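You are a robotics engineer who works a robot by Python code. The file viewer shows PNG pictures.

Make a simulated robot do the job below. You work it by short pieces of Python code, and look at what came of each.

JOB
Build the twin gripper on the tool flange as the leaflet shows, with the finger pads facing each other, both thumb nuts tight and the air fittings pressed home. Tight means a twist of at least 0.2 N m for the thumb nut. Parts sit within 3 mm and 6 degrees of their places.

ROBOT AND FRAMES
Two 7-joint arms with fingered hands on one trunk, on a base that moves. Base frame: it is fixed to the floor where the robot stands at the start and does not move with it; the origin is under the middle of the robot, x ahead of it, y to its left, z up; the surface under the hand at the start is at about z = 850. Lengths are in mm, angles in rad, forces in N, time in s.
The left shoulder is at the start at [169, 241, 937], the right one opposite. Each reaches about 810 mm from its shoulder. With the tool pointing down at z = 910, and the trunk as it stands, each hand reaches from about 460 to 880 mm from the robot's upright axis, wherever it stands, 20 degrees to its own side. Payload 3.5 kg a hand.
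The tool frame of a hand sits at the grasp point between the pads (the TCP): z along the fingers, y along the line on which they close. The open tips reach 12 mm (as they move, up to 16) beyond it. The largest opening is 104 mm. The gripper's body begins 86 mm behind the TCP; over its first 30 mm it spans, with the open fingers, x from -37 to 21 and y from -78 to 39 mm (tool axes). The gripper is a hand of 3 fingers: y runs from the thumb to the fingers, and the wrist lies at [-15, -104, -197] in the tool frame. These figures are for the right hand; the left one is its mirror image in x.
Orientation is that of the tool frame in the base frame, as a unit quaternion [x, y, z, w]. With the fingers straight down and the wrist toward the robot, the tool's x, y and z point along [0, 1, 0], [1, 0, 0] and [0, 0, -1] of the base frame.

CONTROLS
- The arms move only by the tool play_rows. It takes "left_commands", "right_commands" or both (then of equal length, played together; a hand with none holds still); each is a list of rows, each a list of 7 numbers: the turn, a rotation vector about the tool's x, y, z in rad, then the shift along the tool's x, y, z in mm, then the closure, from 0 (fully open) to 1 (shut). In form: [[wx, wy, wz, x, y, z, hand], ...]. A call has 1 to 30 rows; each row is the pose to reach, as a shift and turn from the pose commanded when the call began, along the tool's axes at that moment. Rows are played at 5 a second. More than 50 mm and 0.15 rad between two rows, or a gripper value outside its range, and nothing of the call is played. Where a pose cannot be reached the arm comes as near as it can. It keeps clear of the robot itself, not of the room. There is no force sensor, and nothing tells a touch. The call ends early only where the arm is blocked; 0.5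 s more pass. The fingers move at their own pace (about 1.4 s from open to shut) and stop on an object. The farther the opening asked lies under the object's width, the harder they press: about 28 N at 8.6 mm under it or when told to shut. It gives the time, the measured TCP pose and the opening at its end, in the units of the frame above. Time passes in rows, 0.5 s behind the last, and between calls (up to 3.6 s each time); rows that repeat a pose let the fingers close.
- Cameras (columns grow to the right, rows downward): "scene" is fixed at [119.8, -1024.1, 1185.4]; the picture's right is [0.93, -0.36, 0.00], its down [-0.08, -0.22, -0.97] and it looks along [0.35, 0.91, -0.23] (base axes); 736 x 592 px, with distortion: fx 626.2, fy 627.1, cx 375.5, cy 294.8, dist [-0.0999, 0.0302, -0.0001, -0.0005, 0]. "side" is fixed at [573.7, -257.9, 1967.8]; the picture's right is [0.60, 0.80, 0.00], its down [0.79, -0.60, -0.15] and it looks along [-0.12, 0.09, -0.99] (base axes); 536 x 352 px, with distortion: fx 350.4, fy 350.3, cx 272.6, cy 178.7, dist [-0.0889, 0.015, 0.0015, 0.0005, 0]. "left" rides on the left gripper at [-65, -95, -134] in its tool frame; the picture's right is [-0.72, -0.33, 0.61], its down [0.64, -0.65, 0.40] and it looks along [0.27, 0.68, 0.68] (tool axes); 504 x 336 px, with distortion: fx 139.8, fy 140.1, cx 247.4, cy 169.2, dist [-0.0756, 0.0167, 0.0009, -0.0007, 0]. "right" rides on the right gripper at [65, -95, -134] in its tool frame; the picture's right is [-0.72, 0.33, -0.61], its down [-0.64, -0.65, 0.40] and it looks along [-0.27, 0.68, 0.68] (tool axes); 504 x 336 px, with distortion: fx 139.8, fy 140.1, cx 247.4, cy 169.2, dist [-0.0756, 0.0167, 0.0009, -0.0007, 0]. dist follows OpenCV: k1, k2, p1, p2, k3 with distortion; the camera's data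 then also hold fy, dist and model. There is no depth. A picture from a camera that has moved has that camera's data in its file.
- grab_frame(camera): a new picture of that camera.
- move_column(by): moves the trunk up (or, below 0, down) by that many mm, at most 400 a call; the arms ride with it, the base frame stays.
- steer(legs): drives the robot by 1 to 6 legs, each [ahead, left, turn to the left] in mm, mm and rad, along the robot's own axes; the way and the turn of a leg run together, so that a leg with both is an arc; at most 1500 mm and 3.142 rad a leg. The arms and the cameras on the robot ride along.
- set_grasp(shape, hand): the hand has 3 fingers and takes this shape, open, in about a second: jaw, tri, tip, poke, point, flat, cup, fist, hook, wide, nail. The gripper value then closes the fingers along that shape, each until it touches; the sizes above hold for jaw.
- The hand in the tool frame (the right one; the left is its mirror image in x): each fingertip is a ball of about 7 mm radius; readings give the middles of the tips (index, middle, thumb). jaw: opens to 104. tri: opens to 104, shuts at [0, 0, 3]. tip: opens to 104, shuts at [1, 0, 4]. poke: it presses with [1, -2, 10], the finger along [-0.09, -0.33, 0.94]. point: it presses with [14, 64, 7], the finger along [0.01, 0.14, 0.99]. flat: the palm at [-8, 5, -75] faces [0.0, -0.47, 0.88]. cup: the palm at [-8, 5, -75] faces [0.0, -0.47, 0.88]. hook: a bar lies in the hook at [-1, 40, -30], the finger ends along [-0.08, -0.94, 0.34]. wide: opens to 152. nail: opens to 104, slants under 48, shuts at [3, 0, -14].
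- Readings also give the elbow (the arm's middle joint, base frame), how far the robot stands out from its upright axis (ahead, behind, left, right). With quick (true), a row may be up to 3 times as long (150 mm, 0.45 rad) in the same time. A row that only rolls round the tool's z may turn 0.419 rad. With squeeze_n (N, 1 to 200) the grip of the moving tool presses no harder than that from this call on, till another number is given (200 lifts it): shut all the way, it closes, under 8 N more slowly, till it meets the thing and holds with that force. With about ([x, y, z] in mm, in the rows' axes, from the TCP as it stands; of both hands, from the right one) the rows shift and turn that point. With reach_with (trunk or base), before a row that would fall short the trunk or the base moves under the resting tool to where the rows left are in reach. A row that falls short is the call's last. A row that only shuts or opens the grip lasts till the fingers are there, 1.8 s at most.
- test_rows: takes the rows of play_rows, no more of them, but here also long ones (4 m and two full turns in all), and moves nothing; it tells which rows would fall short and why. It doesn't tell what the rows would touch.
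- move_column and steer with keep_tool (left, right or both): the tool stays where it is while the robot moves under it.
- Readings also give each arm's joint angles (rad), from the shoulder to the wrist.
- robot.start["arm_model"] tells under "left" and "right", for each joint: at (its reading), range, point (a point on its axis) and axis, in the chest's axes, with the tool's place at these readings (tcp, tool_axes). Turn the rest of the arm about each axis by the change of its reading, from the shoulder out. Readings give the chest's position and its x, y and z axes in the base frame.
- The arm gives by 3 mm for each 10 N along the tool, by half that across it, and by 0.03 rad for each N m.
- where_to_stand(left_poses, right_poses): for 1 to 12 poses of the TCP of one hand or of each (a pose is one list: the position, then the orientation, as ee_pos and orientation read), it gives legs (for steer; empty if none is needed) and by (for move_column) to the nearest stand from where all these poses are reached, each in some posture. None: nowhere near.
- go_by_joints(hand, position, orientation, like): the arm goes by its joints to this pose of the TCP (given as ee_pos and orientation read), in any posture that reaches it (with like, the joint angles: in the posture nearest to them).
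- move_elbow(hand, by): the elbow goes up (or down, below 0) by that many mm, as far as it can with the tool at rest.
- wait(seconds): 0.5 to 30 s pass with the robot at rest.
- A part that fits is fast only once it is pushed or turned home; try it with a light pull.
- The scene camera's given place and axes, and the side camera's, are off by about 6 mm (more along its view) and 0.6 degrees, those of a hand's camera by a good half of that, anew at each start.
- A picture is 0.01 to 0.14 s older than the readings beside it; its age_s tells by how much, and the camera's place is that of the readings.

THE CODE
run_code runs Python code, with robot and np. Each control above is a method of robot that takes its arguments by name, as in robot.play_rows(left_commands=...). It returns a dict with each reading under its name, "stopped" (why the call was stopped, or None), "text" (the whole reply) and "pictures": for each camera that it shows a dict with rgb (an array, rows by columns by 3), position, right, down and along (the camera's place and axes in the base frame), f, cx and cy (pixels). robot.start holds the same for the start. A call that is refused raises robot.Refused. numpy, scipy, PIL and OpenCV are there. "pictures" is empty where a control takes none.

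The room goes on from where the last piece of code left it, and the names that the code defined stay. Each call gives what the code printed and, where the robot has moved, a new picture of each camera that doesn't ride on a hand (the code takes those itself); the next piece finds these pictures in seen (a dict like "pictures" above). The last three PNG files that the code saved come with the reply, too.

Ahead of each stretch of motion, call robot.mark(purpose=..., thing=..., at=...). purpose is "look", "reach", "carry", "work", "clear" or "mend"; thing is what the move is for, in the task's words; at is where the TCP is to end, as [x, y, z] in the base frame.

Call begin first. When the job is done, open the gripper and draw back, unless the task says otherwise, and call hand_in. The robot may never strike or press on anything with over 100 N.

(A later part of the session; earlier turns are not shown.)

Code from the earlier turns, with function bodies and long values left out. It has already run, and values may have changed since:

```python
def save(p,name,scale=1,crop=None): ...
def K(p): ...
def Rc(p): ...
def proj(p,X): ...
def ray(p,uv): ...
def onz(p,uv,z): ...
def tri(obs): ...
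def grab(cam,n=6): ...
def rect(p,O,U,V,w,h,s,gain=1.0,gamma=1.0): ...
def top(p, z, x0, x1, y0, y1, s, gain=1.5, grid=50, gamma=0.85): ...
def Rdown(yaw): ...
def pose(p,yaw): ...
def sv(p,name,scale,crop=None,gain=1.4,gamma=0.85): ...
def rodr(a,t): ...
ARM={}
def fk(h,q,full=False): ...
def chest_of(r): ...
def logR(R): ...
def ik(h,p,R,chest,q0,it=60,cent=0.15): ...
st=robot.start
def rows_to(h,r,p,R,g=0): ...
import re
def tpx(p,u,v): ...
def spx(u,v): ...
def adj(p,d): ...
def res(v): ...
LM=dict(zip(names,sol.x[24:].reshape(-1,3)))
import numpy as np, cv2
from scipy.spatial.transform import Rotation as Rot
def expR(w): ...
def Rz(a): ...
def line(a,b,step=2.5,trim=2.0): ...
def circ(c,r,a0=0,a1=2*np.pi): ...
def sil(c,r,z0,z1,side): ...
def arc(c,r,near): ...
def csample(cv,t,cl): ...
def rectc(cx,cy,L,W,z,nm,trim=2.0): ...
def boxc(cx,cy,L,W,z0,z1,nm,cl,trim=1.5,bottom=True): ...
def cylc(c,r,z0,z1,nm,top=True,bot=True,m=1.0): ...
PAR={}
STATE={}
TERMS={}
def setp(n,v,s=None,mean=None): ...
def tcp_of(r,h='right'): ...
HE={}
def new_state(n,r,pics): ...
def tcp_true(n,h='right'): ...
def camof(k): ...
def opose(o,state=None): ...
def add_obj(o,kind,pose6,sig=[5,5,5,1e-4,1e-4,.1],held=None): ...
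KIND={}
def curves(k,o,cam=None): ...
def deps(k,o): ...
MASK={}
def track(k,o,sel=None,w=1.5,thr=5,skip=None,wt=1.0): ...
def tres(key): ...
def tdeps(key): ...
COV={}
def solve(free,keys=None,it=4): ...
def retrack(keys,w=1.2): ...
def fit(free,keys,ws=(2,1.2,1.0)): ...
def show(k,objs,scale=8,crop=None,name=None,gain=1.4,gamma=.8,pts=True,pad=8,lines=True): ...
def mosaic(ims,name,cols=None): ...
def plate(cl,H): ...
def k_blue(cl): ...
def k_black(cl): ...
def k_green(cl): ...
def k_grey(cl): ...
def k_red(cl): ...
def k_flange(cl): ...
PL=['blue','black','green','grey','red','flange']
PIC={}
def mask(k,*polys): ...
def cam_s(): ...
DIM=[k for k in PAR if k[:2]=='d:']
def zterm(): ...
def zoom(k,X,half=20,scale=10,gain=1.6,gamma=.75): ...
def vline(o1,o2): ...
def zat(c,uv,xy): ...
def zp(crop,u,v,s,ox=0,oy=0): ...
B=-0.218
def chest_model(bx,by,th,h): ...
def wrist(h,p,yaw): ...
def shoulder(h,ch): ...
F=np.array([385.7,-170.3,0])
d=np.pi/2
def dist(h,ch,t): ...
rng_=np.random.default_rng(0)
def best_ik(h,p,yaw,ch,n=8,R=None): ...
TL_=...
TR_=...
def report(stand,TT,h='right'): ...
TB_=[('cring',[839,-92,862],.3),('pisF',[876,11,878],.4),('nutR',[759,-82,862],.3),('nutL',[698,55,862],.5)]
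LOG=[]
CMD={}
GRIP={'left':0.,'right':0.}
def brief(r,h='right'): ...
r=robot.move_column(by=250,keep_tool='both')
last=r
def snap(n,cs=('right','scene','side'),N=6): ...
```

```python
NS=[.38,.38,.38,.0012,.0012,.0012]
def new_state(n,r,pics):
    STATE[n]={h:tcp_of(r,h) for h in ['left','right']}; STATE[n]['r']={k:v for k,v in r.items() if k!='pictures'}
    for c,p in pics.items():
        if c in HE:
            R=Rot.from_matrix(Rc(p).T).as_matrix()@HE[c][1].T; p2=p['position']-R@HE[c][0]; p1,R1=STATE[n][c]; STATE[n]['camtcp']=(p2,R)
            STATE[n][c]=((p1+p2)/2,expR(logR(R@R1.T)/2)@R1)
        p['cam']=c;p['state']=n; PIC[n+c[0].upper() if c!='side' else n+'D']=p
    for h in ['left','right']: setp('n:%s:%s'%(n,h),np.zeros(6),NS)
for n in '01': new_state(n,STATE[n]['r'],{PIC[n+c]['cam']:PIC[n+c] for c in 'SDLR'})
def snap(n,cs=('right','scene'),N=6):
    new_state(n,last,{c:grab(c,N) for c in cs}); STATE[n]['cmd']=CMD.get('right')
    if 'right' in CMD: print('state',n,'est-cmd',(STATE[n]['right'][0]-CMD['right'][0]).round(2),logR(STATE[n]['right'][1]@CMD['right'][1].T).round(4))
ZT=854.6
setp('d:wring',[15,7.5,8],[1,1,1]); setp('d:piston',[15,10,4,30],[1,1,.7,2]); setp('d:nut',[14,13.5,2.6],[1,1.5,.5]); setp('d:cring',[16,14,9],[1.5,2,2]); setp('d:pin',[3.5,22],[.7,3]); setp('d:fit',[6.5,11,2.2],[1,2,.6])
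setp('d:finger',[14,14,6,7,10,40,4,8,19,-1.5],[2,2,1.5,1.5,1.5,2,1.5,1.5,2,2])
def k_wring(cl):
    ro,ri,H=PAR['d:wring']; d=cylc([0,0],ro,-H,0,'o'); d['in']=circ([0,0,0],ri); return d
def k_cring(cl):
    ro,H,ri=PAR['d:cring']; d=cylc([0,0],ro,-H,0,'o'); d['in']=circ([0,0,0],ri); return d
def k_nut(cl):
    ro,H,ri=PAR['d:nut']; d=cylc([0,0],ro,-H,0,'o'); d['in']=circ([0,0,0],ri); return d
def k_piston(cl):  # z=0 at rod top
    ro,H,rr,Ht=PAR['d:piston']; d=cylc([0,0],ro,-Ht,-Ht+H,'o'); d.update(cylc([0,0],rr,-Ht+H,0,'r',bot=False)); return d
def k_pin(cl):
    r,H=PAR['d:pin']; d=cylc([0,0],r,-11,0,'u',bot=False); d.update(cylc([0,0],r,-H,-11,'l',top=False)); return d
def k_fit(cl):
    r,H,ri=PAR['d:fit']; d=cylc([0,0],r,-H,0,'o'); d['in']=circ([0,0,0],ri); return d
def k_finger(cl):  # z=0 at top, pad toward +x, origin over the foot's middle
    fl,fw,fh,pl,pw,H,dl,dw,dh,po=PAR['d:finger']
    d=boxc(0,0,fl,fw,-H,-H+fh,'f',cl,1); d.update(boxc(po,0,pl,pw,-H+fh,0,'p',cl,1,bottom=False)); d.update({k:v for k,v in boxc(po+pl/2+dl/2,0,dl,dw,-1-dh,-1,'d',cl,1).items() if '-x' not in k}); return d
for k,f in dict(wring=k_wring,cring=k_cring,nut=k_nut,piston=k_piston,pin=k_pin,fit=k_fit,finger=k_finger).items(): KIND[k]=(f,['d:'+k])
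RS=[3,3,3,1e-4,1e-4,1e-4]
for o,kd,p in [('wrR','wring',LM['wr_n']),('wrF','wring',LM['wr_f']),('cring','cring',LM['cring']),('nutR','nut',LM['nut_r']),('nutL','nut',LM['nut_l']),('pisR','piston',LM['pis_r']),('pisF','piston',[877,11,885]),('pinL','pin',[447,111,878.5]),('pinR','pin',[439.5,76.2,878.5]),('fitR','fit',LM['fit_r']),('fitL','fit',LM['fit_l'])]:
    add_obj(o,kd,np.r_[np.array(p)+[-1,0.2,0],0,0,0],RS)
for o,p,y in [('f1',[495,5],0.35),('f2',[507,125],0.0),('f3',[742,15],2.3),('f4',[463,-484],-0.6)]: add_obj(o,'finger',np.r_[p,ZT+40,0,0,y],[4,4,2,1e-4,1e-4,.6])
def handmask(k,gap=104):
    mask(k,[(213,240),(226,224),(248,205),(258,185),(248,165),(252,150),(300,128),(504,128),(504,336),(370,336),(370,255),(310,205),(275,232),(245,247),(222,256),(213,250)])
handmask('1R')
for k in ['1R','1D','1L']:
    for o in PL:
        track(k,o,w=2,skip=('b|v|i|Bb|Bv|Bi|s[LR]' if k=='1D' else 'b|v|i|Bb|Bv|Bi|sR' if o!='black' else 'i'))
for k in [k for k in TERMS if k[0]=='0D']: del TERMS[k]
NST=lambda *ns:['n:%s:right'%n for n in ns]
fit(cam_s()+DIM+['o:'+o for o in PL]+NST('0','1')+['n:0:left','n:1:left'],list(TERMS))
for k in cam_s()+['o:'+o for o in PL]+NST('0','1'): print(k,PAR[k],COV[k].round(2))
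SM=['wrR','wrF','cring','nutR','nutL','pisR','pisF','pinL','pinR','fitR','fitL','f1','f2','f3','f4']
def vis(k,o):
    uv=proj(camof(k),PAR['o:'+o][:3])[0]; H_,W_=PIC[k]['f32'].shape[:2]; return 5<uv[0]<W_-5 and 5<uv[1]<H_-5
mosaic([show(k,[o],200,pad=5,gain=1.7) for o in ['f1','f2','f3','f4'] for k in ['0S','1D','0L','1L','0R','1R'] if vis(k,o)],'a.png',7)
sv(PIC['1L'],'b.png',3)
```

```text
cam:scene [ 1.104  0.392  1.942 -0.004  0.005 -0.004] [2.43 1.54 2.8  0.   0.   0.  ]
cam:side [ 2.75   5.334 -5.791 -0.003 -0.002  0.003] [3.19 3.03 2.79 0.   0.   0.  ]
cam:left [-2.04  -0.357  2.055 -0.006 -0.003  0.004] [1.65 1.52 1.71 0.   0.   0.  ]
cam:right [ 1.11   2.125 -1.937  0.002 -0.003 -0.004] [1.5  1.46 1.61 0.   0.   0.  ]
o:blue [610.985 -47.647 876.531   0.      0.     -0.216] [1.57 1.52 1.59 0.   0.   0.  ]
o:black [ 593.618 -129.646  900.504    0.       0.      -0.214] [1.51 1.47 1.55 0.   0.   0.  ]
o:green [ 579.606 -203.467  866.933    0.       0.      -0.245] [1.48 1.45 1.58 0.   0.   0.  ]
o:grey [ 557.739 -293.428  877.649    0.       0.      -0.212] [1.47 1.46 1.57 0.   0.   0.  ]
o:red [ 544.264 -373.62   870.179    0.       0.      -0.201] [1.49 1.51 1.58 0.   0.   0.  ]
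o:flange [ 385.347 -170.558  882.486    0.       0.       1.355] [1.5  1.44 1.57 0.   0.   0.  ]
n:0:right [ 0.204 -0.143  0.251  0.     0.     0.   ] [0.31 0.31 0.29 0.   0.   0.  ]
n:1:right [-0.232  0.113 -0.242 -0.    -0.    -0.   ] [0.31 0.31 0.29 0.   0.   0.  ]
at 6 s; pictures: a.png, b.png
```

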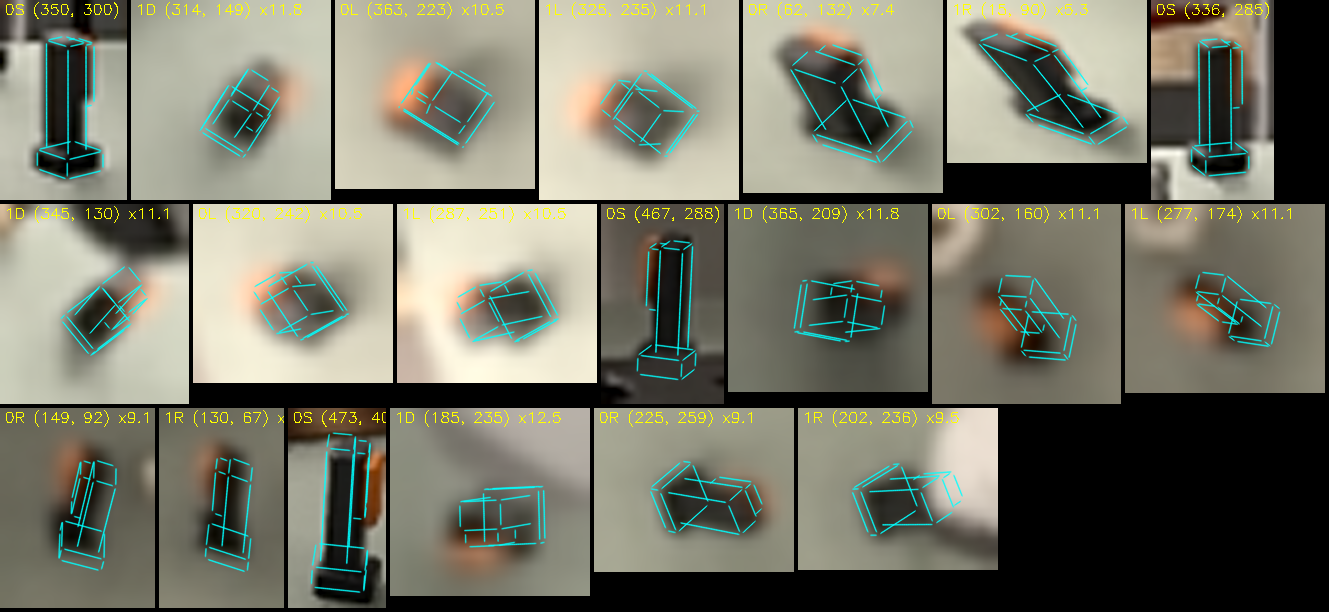

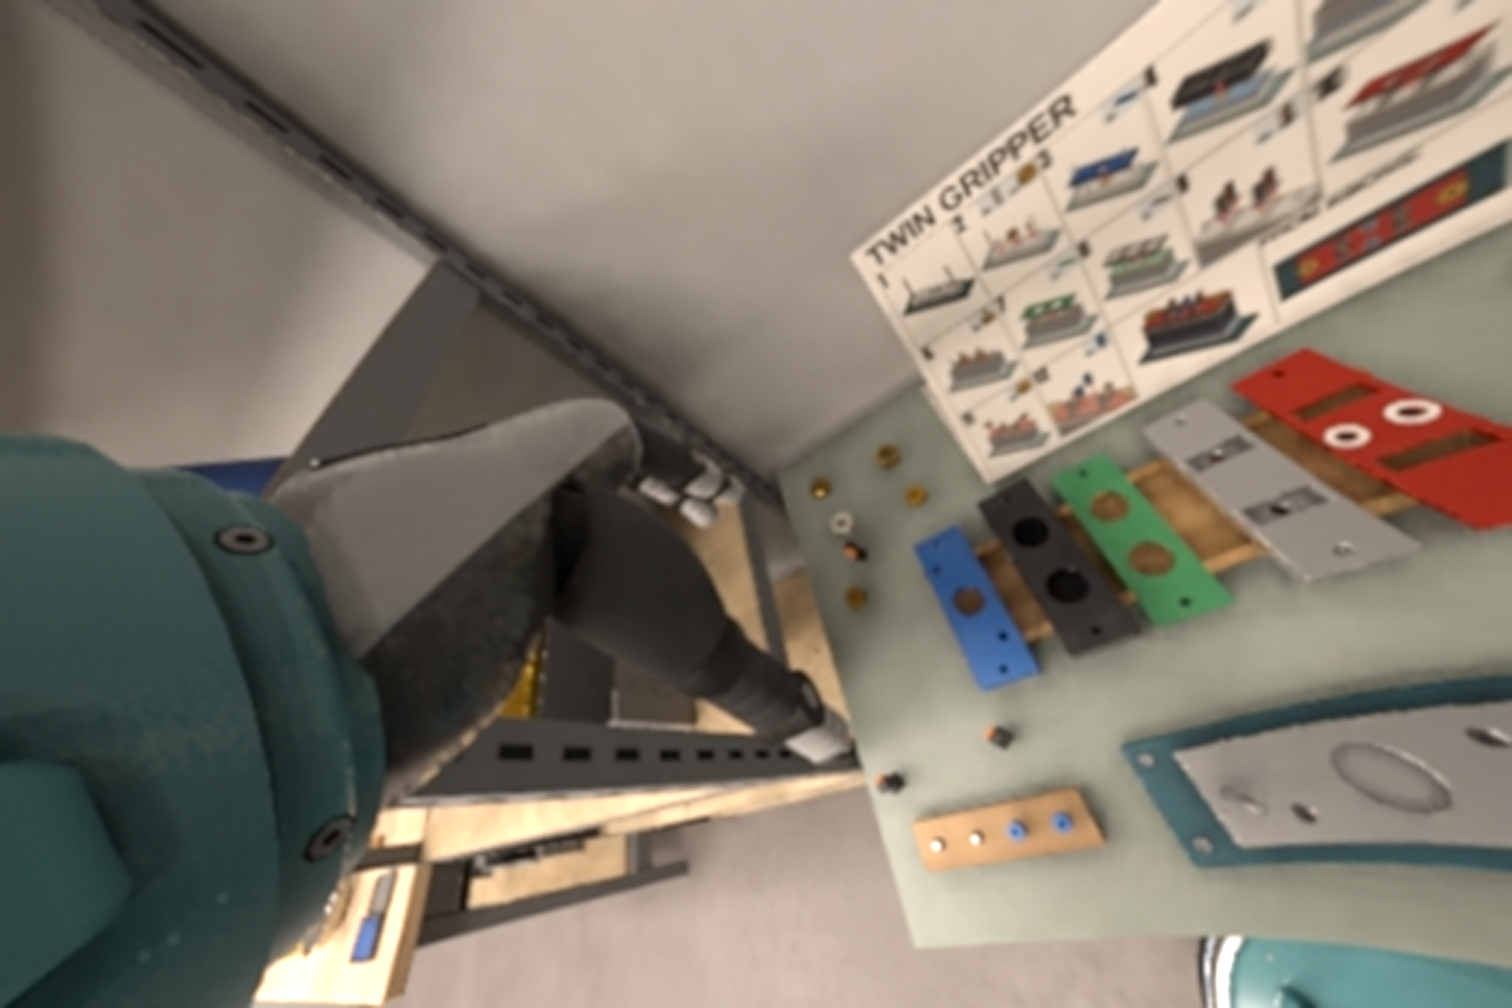

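```python
from scipy.spatial.transform import Slerp
def asR(y): return Rdown(y) if np.isscalar(y) else np.array(y)
def plan(h,wps,v=42,w=.11,ease=True):
    """wps: list of (p,yaw or R[,grip[,v]]); returns absolute rows"""
    P=[CMD[h][0]];Rs=[CMD[h][1]];G=[GRIP[h]];T=[0.]
    for wp in wps:
        p=np.array(wp[0],float);R=asR(wp[1]);g=wp[2] if len(wp)>2 and wp[2] is not None else G[-1]; vv=wp[3] if len(wp)>3 else v
        T.append(T[-1]+max(np.linalg.norm(p-P[-1])/vv,np.linalg.norm(logR(R@Rs[-1].T))/w,1e-3));P.append(p);Rs.append(R);G.append(g)
    P=np.array(P);T=np.array(T); sl=Slerp(T,Rot.from_matrix(np.array(Rs)))
    if ease and T[-1]>1.5:
        n=int(np.ceil(T[-1]+1.0)); wt=np.ones(n); wt[0]=.5; wt[-1]=.5; ts=np.cumsum(wt)/wt.sum()*T[-1]
    else: n=int(np.ceil(T[-1]-1e-6)); ts=np.arange(1,n+1)/n*T[-1]
    ts=np.clip(ts,0,T[-1])
    pos=np.stack([np.interp(ts,T,P[:,i]) for i in range(3)],1); R_=sl(ts).as_matrix(); gs=[G[min(len(G)-1,max(1,int(np.searchsorted(T,t-1e-9))))] for t in ts]
    return list(zip(pos,R_,gs))
def rel(h,rows):
    p0,R0_=CMD[h]; return [list(map(float,np.r_[logR(R0_.T@R),R0_.T@(p-p0),g])) for p,R,g in rows]
def test(rows,h='right'):
    t=robot.test_rows(**{h+'_commands':rel(h,rows[:30] if len(rows)<=30 else [rows[int(i)] for i in np.linspace(0,len(rows)-1,30)])})['text'].split('\n')[0]; 
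    if 'every row' not in t: print('TEST:',t)
    return 'every row' in t
def play(rows=None,left=None,check=True,quiet=False,**kw):
    global last
    if rows is not None and check and not test(rows): raise RuntimeError('not in reach')
    if left is not None and check and not test(left,'left'): raise RuntimeError('left not in reach')
    if rows is not None and left is not None:
        n=max(len(rows),len(left)); rows=rows+[rows[-1]]*(n-len(rows)); left=left+[left[-1]]*(n-len(left))
    n=len(rows if rows is not None else left)
    for i in range(0,n,30):
        a={h+'_commands':rel(h,x[i:i+30]) for h,x in (('right',rows),('left',left)) if x is not None}
        last=robot.play_rows(**a,**kw)
        for h,x in (('right',rows),('left',left)):
            if x is not None: e=x[i:i+30][-1]; CMD[h]=(np.array(e[0]),np.array(e[1])); GRIP[h]=e[2]
        LOG.append((CMD['right'],{k:v for k,v in last.items() if k!='pictures'}))
        if last['stopped']: brief(last); raise RuntimeError('stopped: %s'%last['stopped'])
    if not quiet: brief(last)
    return last
def go(*wps,v=42,w=.11,ease=True,**kw): return play(plan('right',wps,v,w,ease),**kw)
def grip(g,**kw): return play([(CMD['right'][0],CMD['right'][1],g)],check=False,**kw)
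def mark(pu,th,at): robot.mark(purpose=pu,thing=th,at=[float(round(x,1)) for x in at])
for h in ['left','right']: CMD[h]=tcp_true('1',h); print(CMD[h])
mark('reach','dowel pin',[440,-110,1005])
last=robot.set_grasp(shape='tip',hand='right'); brief(last)
rr_=plan('right',[([440,-110,1005],0.05,0.70)]); ll_=plan('left',[([430,230,1170],-0.1),([300,350,1020],0.0)])
print(len(rr_),len(ll_),test(rr_),test(ll_,'left'))
```

```text
(array([ 551.193,    5.667, 1221.238]), array([[ 0.001,  1.   , -0.   ],
       [ 1.   , -0.001,  0.002],
       [ 0.002, -0.   , -1.   ]]))
(array([ 470.909, -383.591, 1132.632]), array([[ 0.002,  1.   , -0.002],
       [ 1.   , -0.002, -0.001],
       [-0.001, -0.002, -1.   ]]))
t=6.6 stop=None pos=[ 471.  -383.5 1132.7] yaw=-0.003 tilt=[-0.001 -0.001] gap=97.4 tips=[[0.0, 59.0, 1.7], [-8.9, -3.2, -43.0], [0.2, -58.9, 2.0]]
  q=[2.203, 1.131, -1.672, 2.047, 1.403, -1.389, 0.932] elbow=[183.4, -602.2, 1263.5] chest=[29.5, -99.1, 1195.5] base=[-18.1, -97.9, -0.001]
  read-cmd=[0.1 0.1 0.1] rot=[-0.001 -0.    -0.001]
9 13 True True
at 7 s; pictures: scene, side
```

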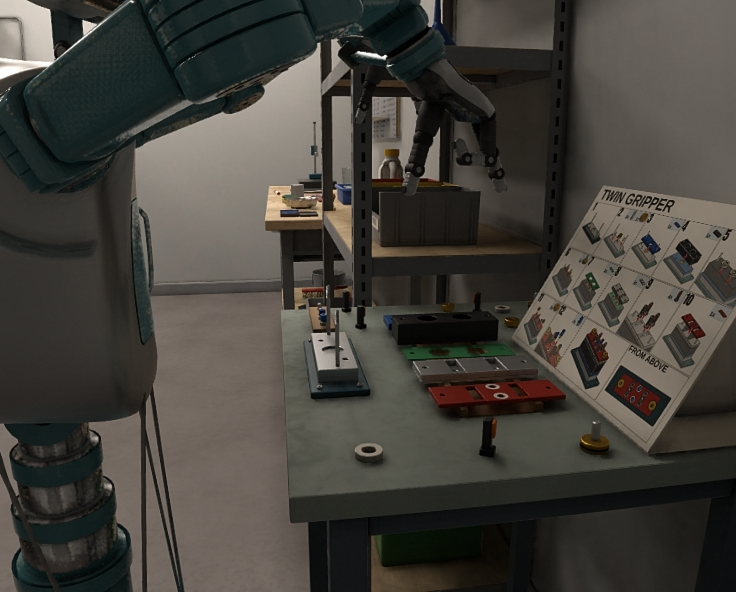

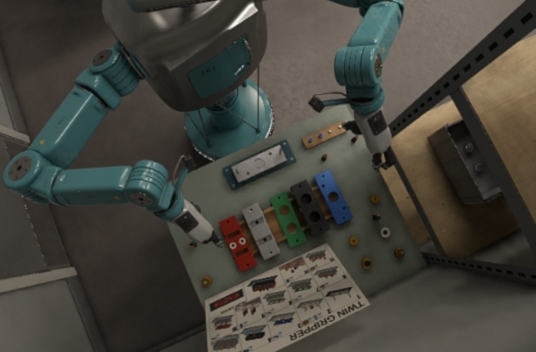

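```python
rr_=plan('right',[([440,-110,1005],0.1,0.70)],v=30); ll_=plan('left',[([440,95,1195],-0.05),([340,260,1110],0.0),([300,350,1020],0.0)])
play(rr_,ll_); brief(last,'left'); snap('2',('right','scene','side'))
show('2R',PL+['pinL','pinR','fitL','fitR','f1','f2'],4,crop=(0,60,400,336),name='a.png',gain=1.1)
sv(PIC['2S'],'b.png',5,(280,130,500,400))
```

```text
t=12.9 stop=None pos=[ 439.2 -109.4 1005.5] yaw=0.099 tilt=[0.003 0.   ] gap=32.9 tips=[[0.6, 21.5, 3.9], [-9.0, -3.8, -47.0], [-0.2, -24.0, 3.2]]
  q=[1.953, 0.326, -1.765, 2.044, 1.07, -1.415, 1.7] elbow=[338.6, -408.7, 1255.5] chest=[30.4, -97.8, 1191.8] base=[-18.2, -97.9, -0.001]
  read-cmd=[-0.8  0.6  0.5] rot=[ 0.    -0.003 -0.001]
  TEXT: left joints allow a turn about the tool's z of: [2.443, -0.349] | right joints allow a turn about the tool's z of: [2.269, -3.84]
t=12.9 stop=None pos=[ 299.9  351.  1020.2] yaw=0.003 tilt=[ 0.001 -0.001] gap=103.6 tips=[[-6.4, 58.3, 2.9], [10.4, 59.6, 4.3], [-0.9, -59.1, 2.1]]
  q=[1.693, 2.11, -1.443, 2.388, 1.459, -1.025, 0.333] elbow=[-83.8, 414.0, 1195.2] chest=[30.4, -97.8, 1191.8] base=[-18.2, -97.9, -0.001]
  read-cmd=[-0.1  1.   0.2] rot=[-0.001 -0.001  0.003]
  TEXT: left joints allow a turn about the tool's z of: [2.443, -0.349] | right joints allow a turn about the tool's z of: [2.269, -3.84]
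state 2 est-cmd [-0.6  -0.09 -0.01] [-0.002 -0.002 -0.001]
at 13 s; pictures: scene, side, a.png, b.png
```

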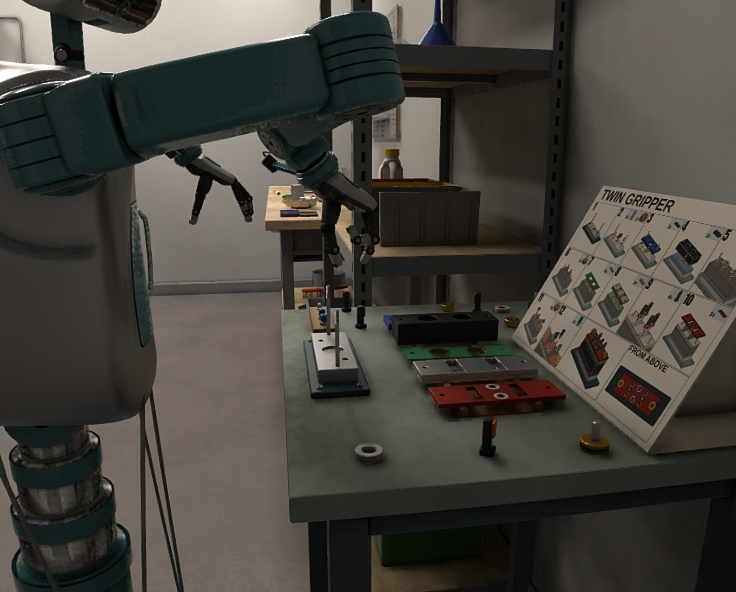

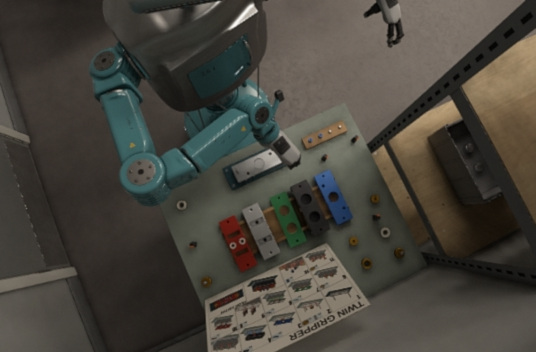

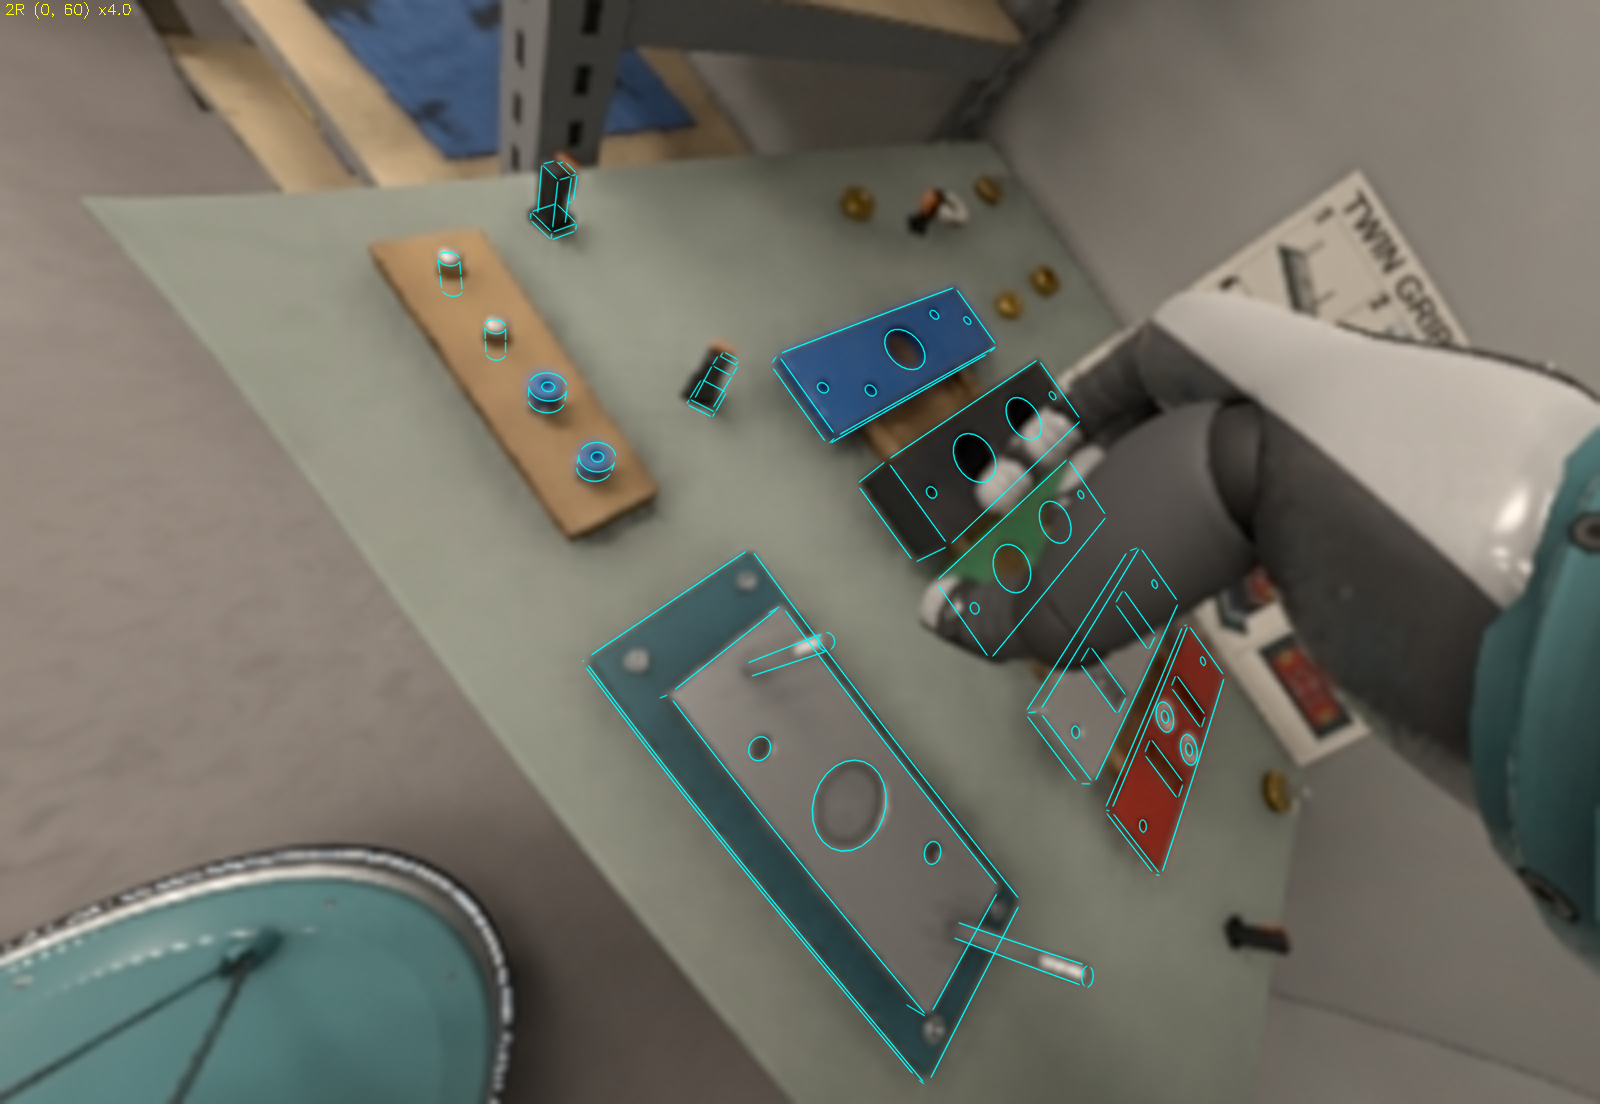

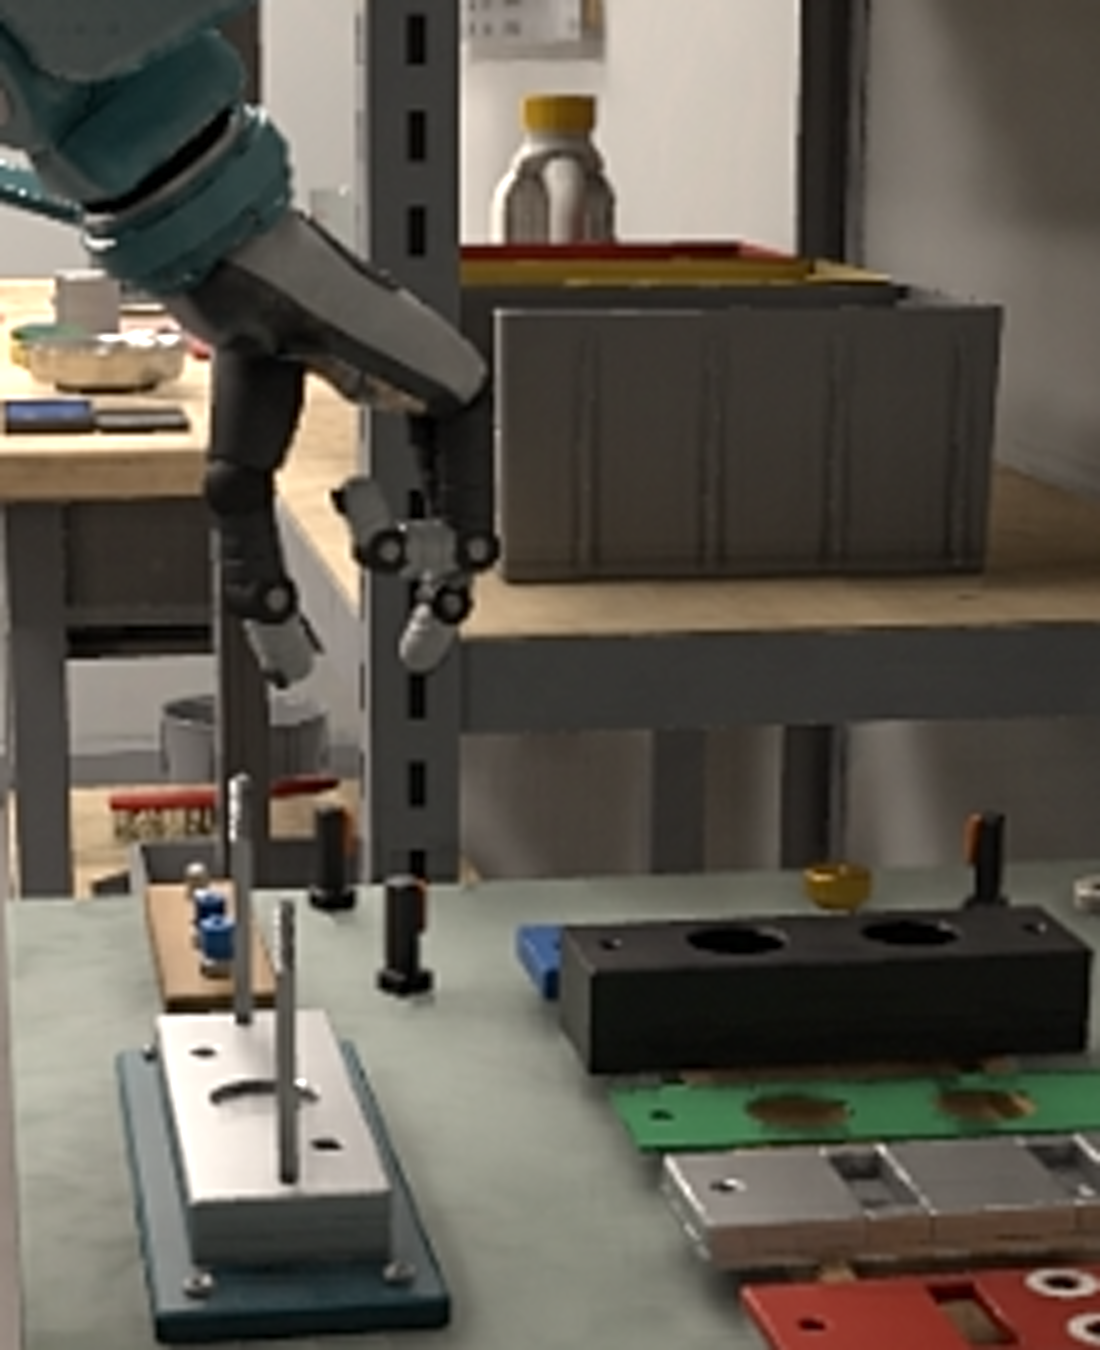

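```python
def tips_w(n):
    p,R=tcp_true(n); return np.array(STATE[n]['r']['right_fingertips'])@R.T+p
def handmask(k,grow=0):
    n=PIC[k]['state']; MASK.pop(k,None); cam=camof(k); t=proj(cam,tips_w(n))
    mask(k,[(283,135),(300,128),(504,128),(504,336),(370,336),(365,255),(310,205),(290,170)]); m=MASK[k]
    def cap(a,b,r0,r1):
        for s in np.linspace(0,1,25): cv2.circle(m,tuple(np.round(a+(np.array(b)-a)*s).astype(int).tolist()),int(round(r0+(r1-r0)*s+grow)),1,-1)
    cap(t[2],t[2]+[14,6],8,12); cap(t[2]+[14,6],(300,182),12,25); cap(t[0],(290,146),7,12); cap(t[1],(290,165),7,10)
def drawtips(im,k,crop,scale):
    cam=camof(k)
    for X in tips_w(PIC[k]['state']):
        v=X-cam['position']; v/=np.linalg.norm(v); e1=np.cross(v,[0,0,1]); e1/=np.linalg.norm(e1); e2=np.cross(v,e1); an=np.linspace(0,2*np.pi,30)
        uv=proj(cam,X+7*(np.outer(np.cos(an),e1)+np.outer(np.sin(an),e2))); cv2.polylines(im,[(((uv-crop[:2]+.5)*scale-.5)*16).round().astype(np.int32)],False,(0,255,0),1,cv2.LINE_AA,4)
    return im
def view(k,objs,X=None,half=30,size=520,tips=True,**kw):
    X=tcp_true(PIC[k]['state'])[0] if X is None else X; uv=proj(camof(k),X)[0]; H_,W_=PIC[k]['f32'].shape[:2]
    hx,hy=(half,half) if np.isscalar(half) else half
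    c=(max(0,int(uv[0]-hx)),max(0,int(uv[1]-hy)),min(W_,int(uv[0]+hx)),min(H_,int(uv[1]+hy))); s=size/(2*max(hx,hy))
    im=show(k,objs,s,crop=c,**kw) if objs else sv(PIC[k],None,s,c,kw.get('gain',1.4),kw.get('gamma',.8)).copy()
    if not objs: cv2.putText(im,'%s %s x%.2f'%(k,c[:2],s),(4,14),0,.5,(255,255,0),1)
    return drawtips(im,k,c,s) if tips else im
setp('d:holder',[150,38,12],[3,3,1]); KIND['holder']=(lambda cl:boxc(0,0,*PAR['d:holder'][:2],-PAR['d:holder'][2],0,'',cl,3),['d:holder'])
add_obj('holder','holder',[434.8,58,866.3,0,0,B+np.pi/2])
handmask('2R')
for o in PL: track('2R',o,w=1.5,skip='b|v|i|Bb|Bv|Bi|s[LR]|c$' if o=='flange' else 'b|v|i' if o!='black' else 'i')
for k in ['2R','0L','1L','1D','0R']: track(k,'holder',sel='t',w=2)
track('0S','holder',sel='t-x|t\\+y|b-x',w=2)
for o in ['pinL','pinR']:
    for k in ['2R','0L','1L','1D']: track(k,o,sel='ut',w=1.2)
for o in ['fitL','fitR']:
    for k in ['2R','0L','1L','0R']: track(k,o,sel='ot|in',w=1.2)
track('0S','fitR',sel='os|ot',w=1.2)
def holdterm():
    p,R=opose('holder'); out=[]
    for o,s in (('pinL',1.5),('pinR',.5),('fitL',-.5),('fitR',-1.5)):
        q=R.T@(PAR['o:'+o][:3]-p); out+=[(q[0]-s*PAR['d:hs'][0])/.3,q[1]/.3]
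    return np.r_[out,(PAR['o:pinL'][2]-PAR['o:pinR'][2])/.1,(PAR['o:fitL'][2]-PAR['o:fitR'][2])/.1]
setp('d:hs',[36],[1]); TERMS[('z','holder')]=dict(fn=holdterm,deps=['d:hs']+['o:'+o for o in ['holder','pinL','pinR','fitL','fitR']],plain=1)
DIM=[k for k in PAR if k[:2]=='d:']; HO=['holder','pinL','pinR','fitL','fitR']
fit(cam_s()+DIM+['o:'+o for o in PL+HO]+NST('0','1','2')+['n:0:left','n:1:left'],list(TERMS),ws=(1.5,1,1))
for k in cam_s()+['o:'+o for o in ['flange']+HO]+NST('0','1','2')+['d:pin','d:fit','d:holder','d:hs','d:flange']: print(k,PAR[k],COV[k].round(2))
mosaic([view('2R',[],half=35,size=700),view('2S',[],half=30,size=700),show('2R',HO,700),view('0S',HO,X=[436,58,872],half=22,size=700,tips=False)],'a.png',2)
```

```text
cam:scene [ 1.208  0.834  1.346 -0.003  0.005 -0.003] [1.82 1.12 1.82 0.   0.   0.  ]
cam:side [ 5.947  2.483 -5.082 -0.006 -0.006  0.004] [2.92 2.74 1.88 0.   0.   0.  ]
cam:left [-2.065 -0.336  3.316 -0.005 -0.001  0.004] [1.17 1.16 1.21 0.   0.   0.  ]
cam:right [ 0.846  2.405 -1.853  0.001 -0.002 -0.005] [1.08 1.04 1.09 0.   0.   0.  ]
o:flange [ 385.206 -170.902  882.368    0.       0.       1.355] [1.01 1.   1.05 0.   0.   0.  ]
o:holder [435.081  58.325 866.726   0.      0.      1.356] [1.04 1.03 1.06 0.   0.   0.  ]
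o:pinL [446.44  111.304 878.31    0.      0.      0.   ] [1.08 1.08 1.13 0.   0.   0.  ]
o:pinR [438.69   76.112 878.306   0.      0.      0.   ] [1.06 1.05 1.13 0.   0.   0.  ]
o:fitL [431.259  40.582 887.18    0.      0.      0.   ] [1.04 1.03 1.06 0.   0.   0.  ]
o:fitR [423.783   5.548 887.175   0.      0.      0.   ] [1.02 1.01 1.06 0.   0.   0.  ]
n:0:right [ 0.29  -0.057  0.292  0.    -0.     0.001] [0.27 0.27 0.25 0.   0.   0.  ]
n:1:right [-0.184  0.192  0.029 -0.    -0.    -0.   ] [0.31 0.3  0.27 0.   0.   0.  ]
n:2:right [-0.12  -0.178 -0.318 -0.     0.    -0.001] [0.32 0.32 0.29 0.   0.   0.  ]
d:pin [ 3.066 22.   ] [0.14 3.  ]
d:fit [ 5.887 11.     2.092] [0.07 2.   0.1 ]
d:holder [149.27   38.454  10.577] [0.36 0.1  0.32]
d:hs [36.075] [0.2]
d:flange [170.432  55.564  20.974  17.046   4.335   2.777  82.561 230.589  80.417   8.18 ] [0.28 0.09 0.11 0.06 0.06 0.04 0.3  0.36 0.13 0.14]
at 13 s; pictures: a.png
```

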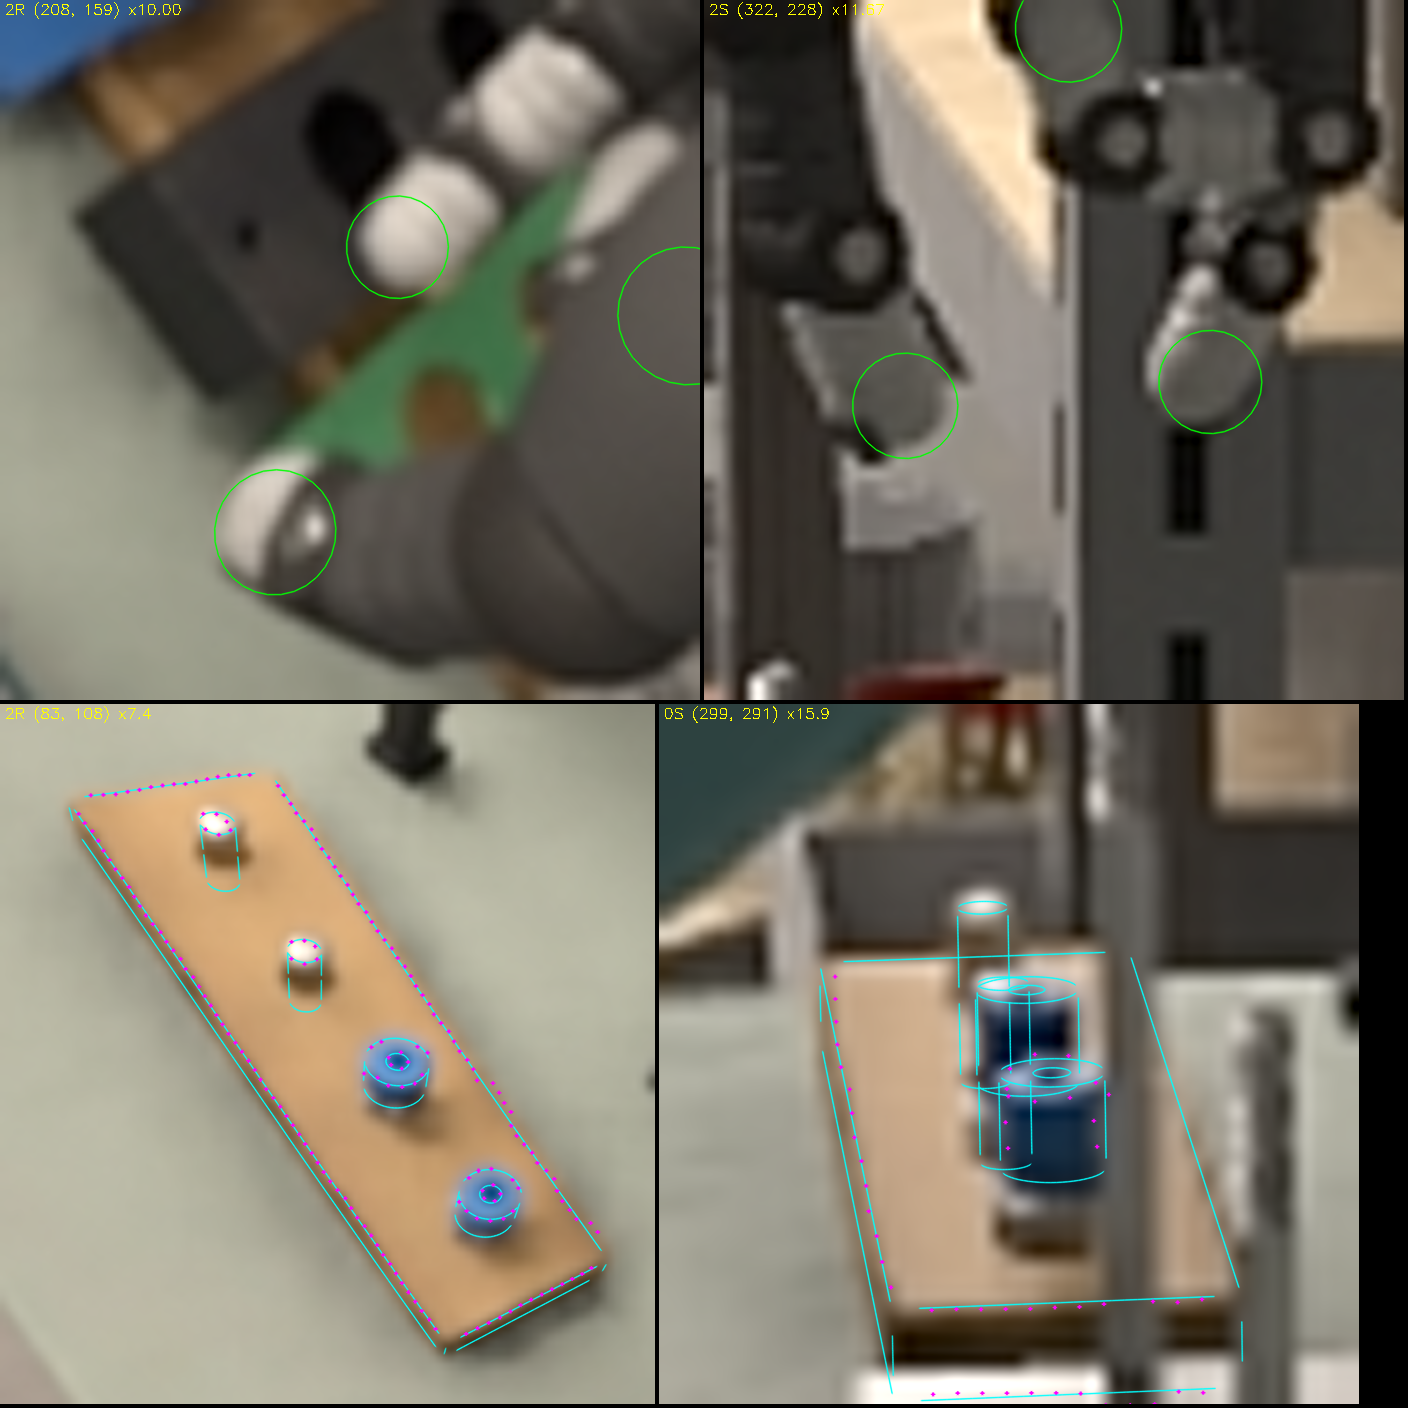

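```python
pp=PAR['o:pinR'][:3].copy(); mark('reach','dowel pin',pp)
go(([440,-40,985],0.2,0.81),([pp[0],pp[1]-8,925],0.4),([pp[0],pp[1],897],0.4,None,20),v=35); snap('3')
handmask('3R')
mosaic([view('3R',HO,X=pp,half=40,size=750),view('3S',HO,half=30,size=750)],'a.png'); show('3R',PL+HO+['f1','f2'],3,crop=(0,0,504,336),name='b.png',gain=1.1)
```

```text
t=15.1 stop=None pos=[438.7  75.5 897.6] yaw=0.399 tilt=[0.002 0.003] gap=18.7 tips=[[-1.1, 16.2, 4.2], [-9.0, -3.8, -47.0], [-0.1, -18.0, 3.1]]
  q=[1.445, -0.182, -1.634, 1.412, 0.696, -1.309, 1.312] elbow=[330.1, -256.4, 1118.9] chest=[29.0, -98.8, 1195.1] base=[-18.1, -97.9, -0.001]
  read-cmd=[ 0.  -0.6  0.6] rot=[ 0.003 -0.002 -0.001]
  TEXT: right joints allow a turn about the tool's z of: [0.524, -1.745]
state 3 est-cmd [-0.53 -0.49  0.57] [ 0.003 -0.002 -0.003]
at 15 s; pictures: scene, side, a.png, b.png
```

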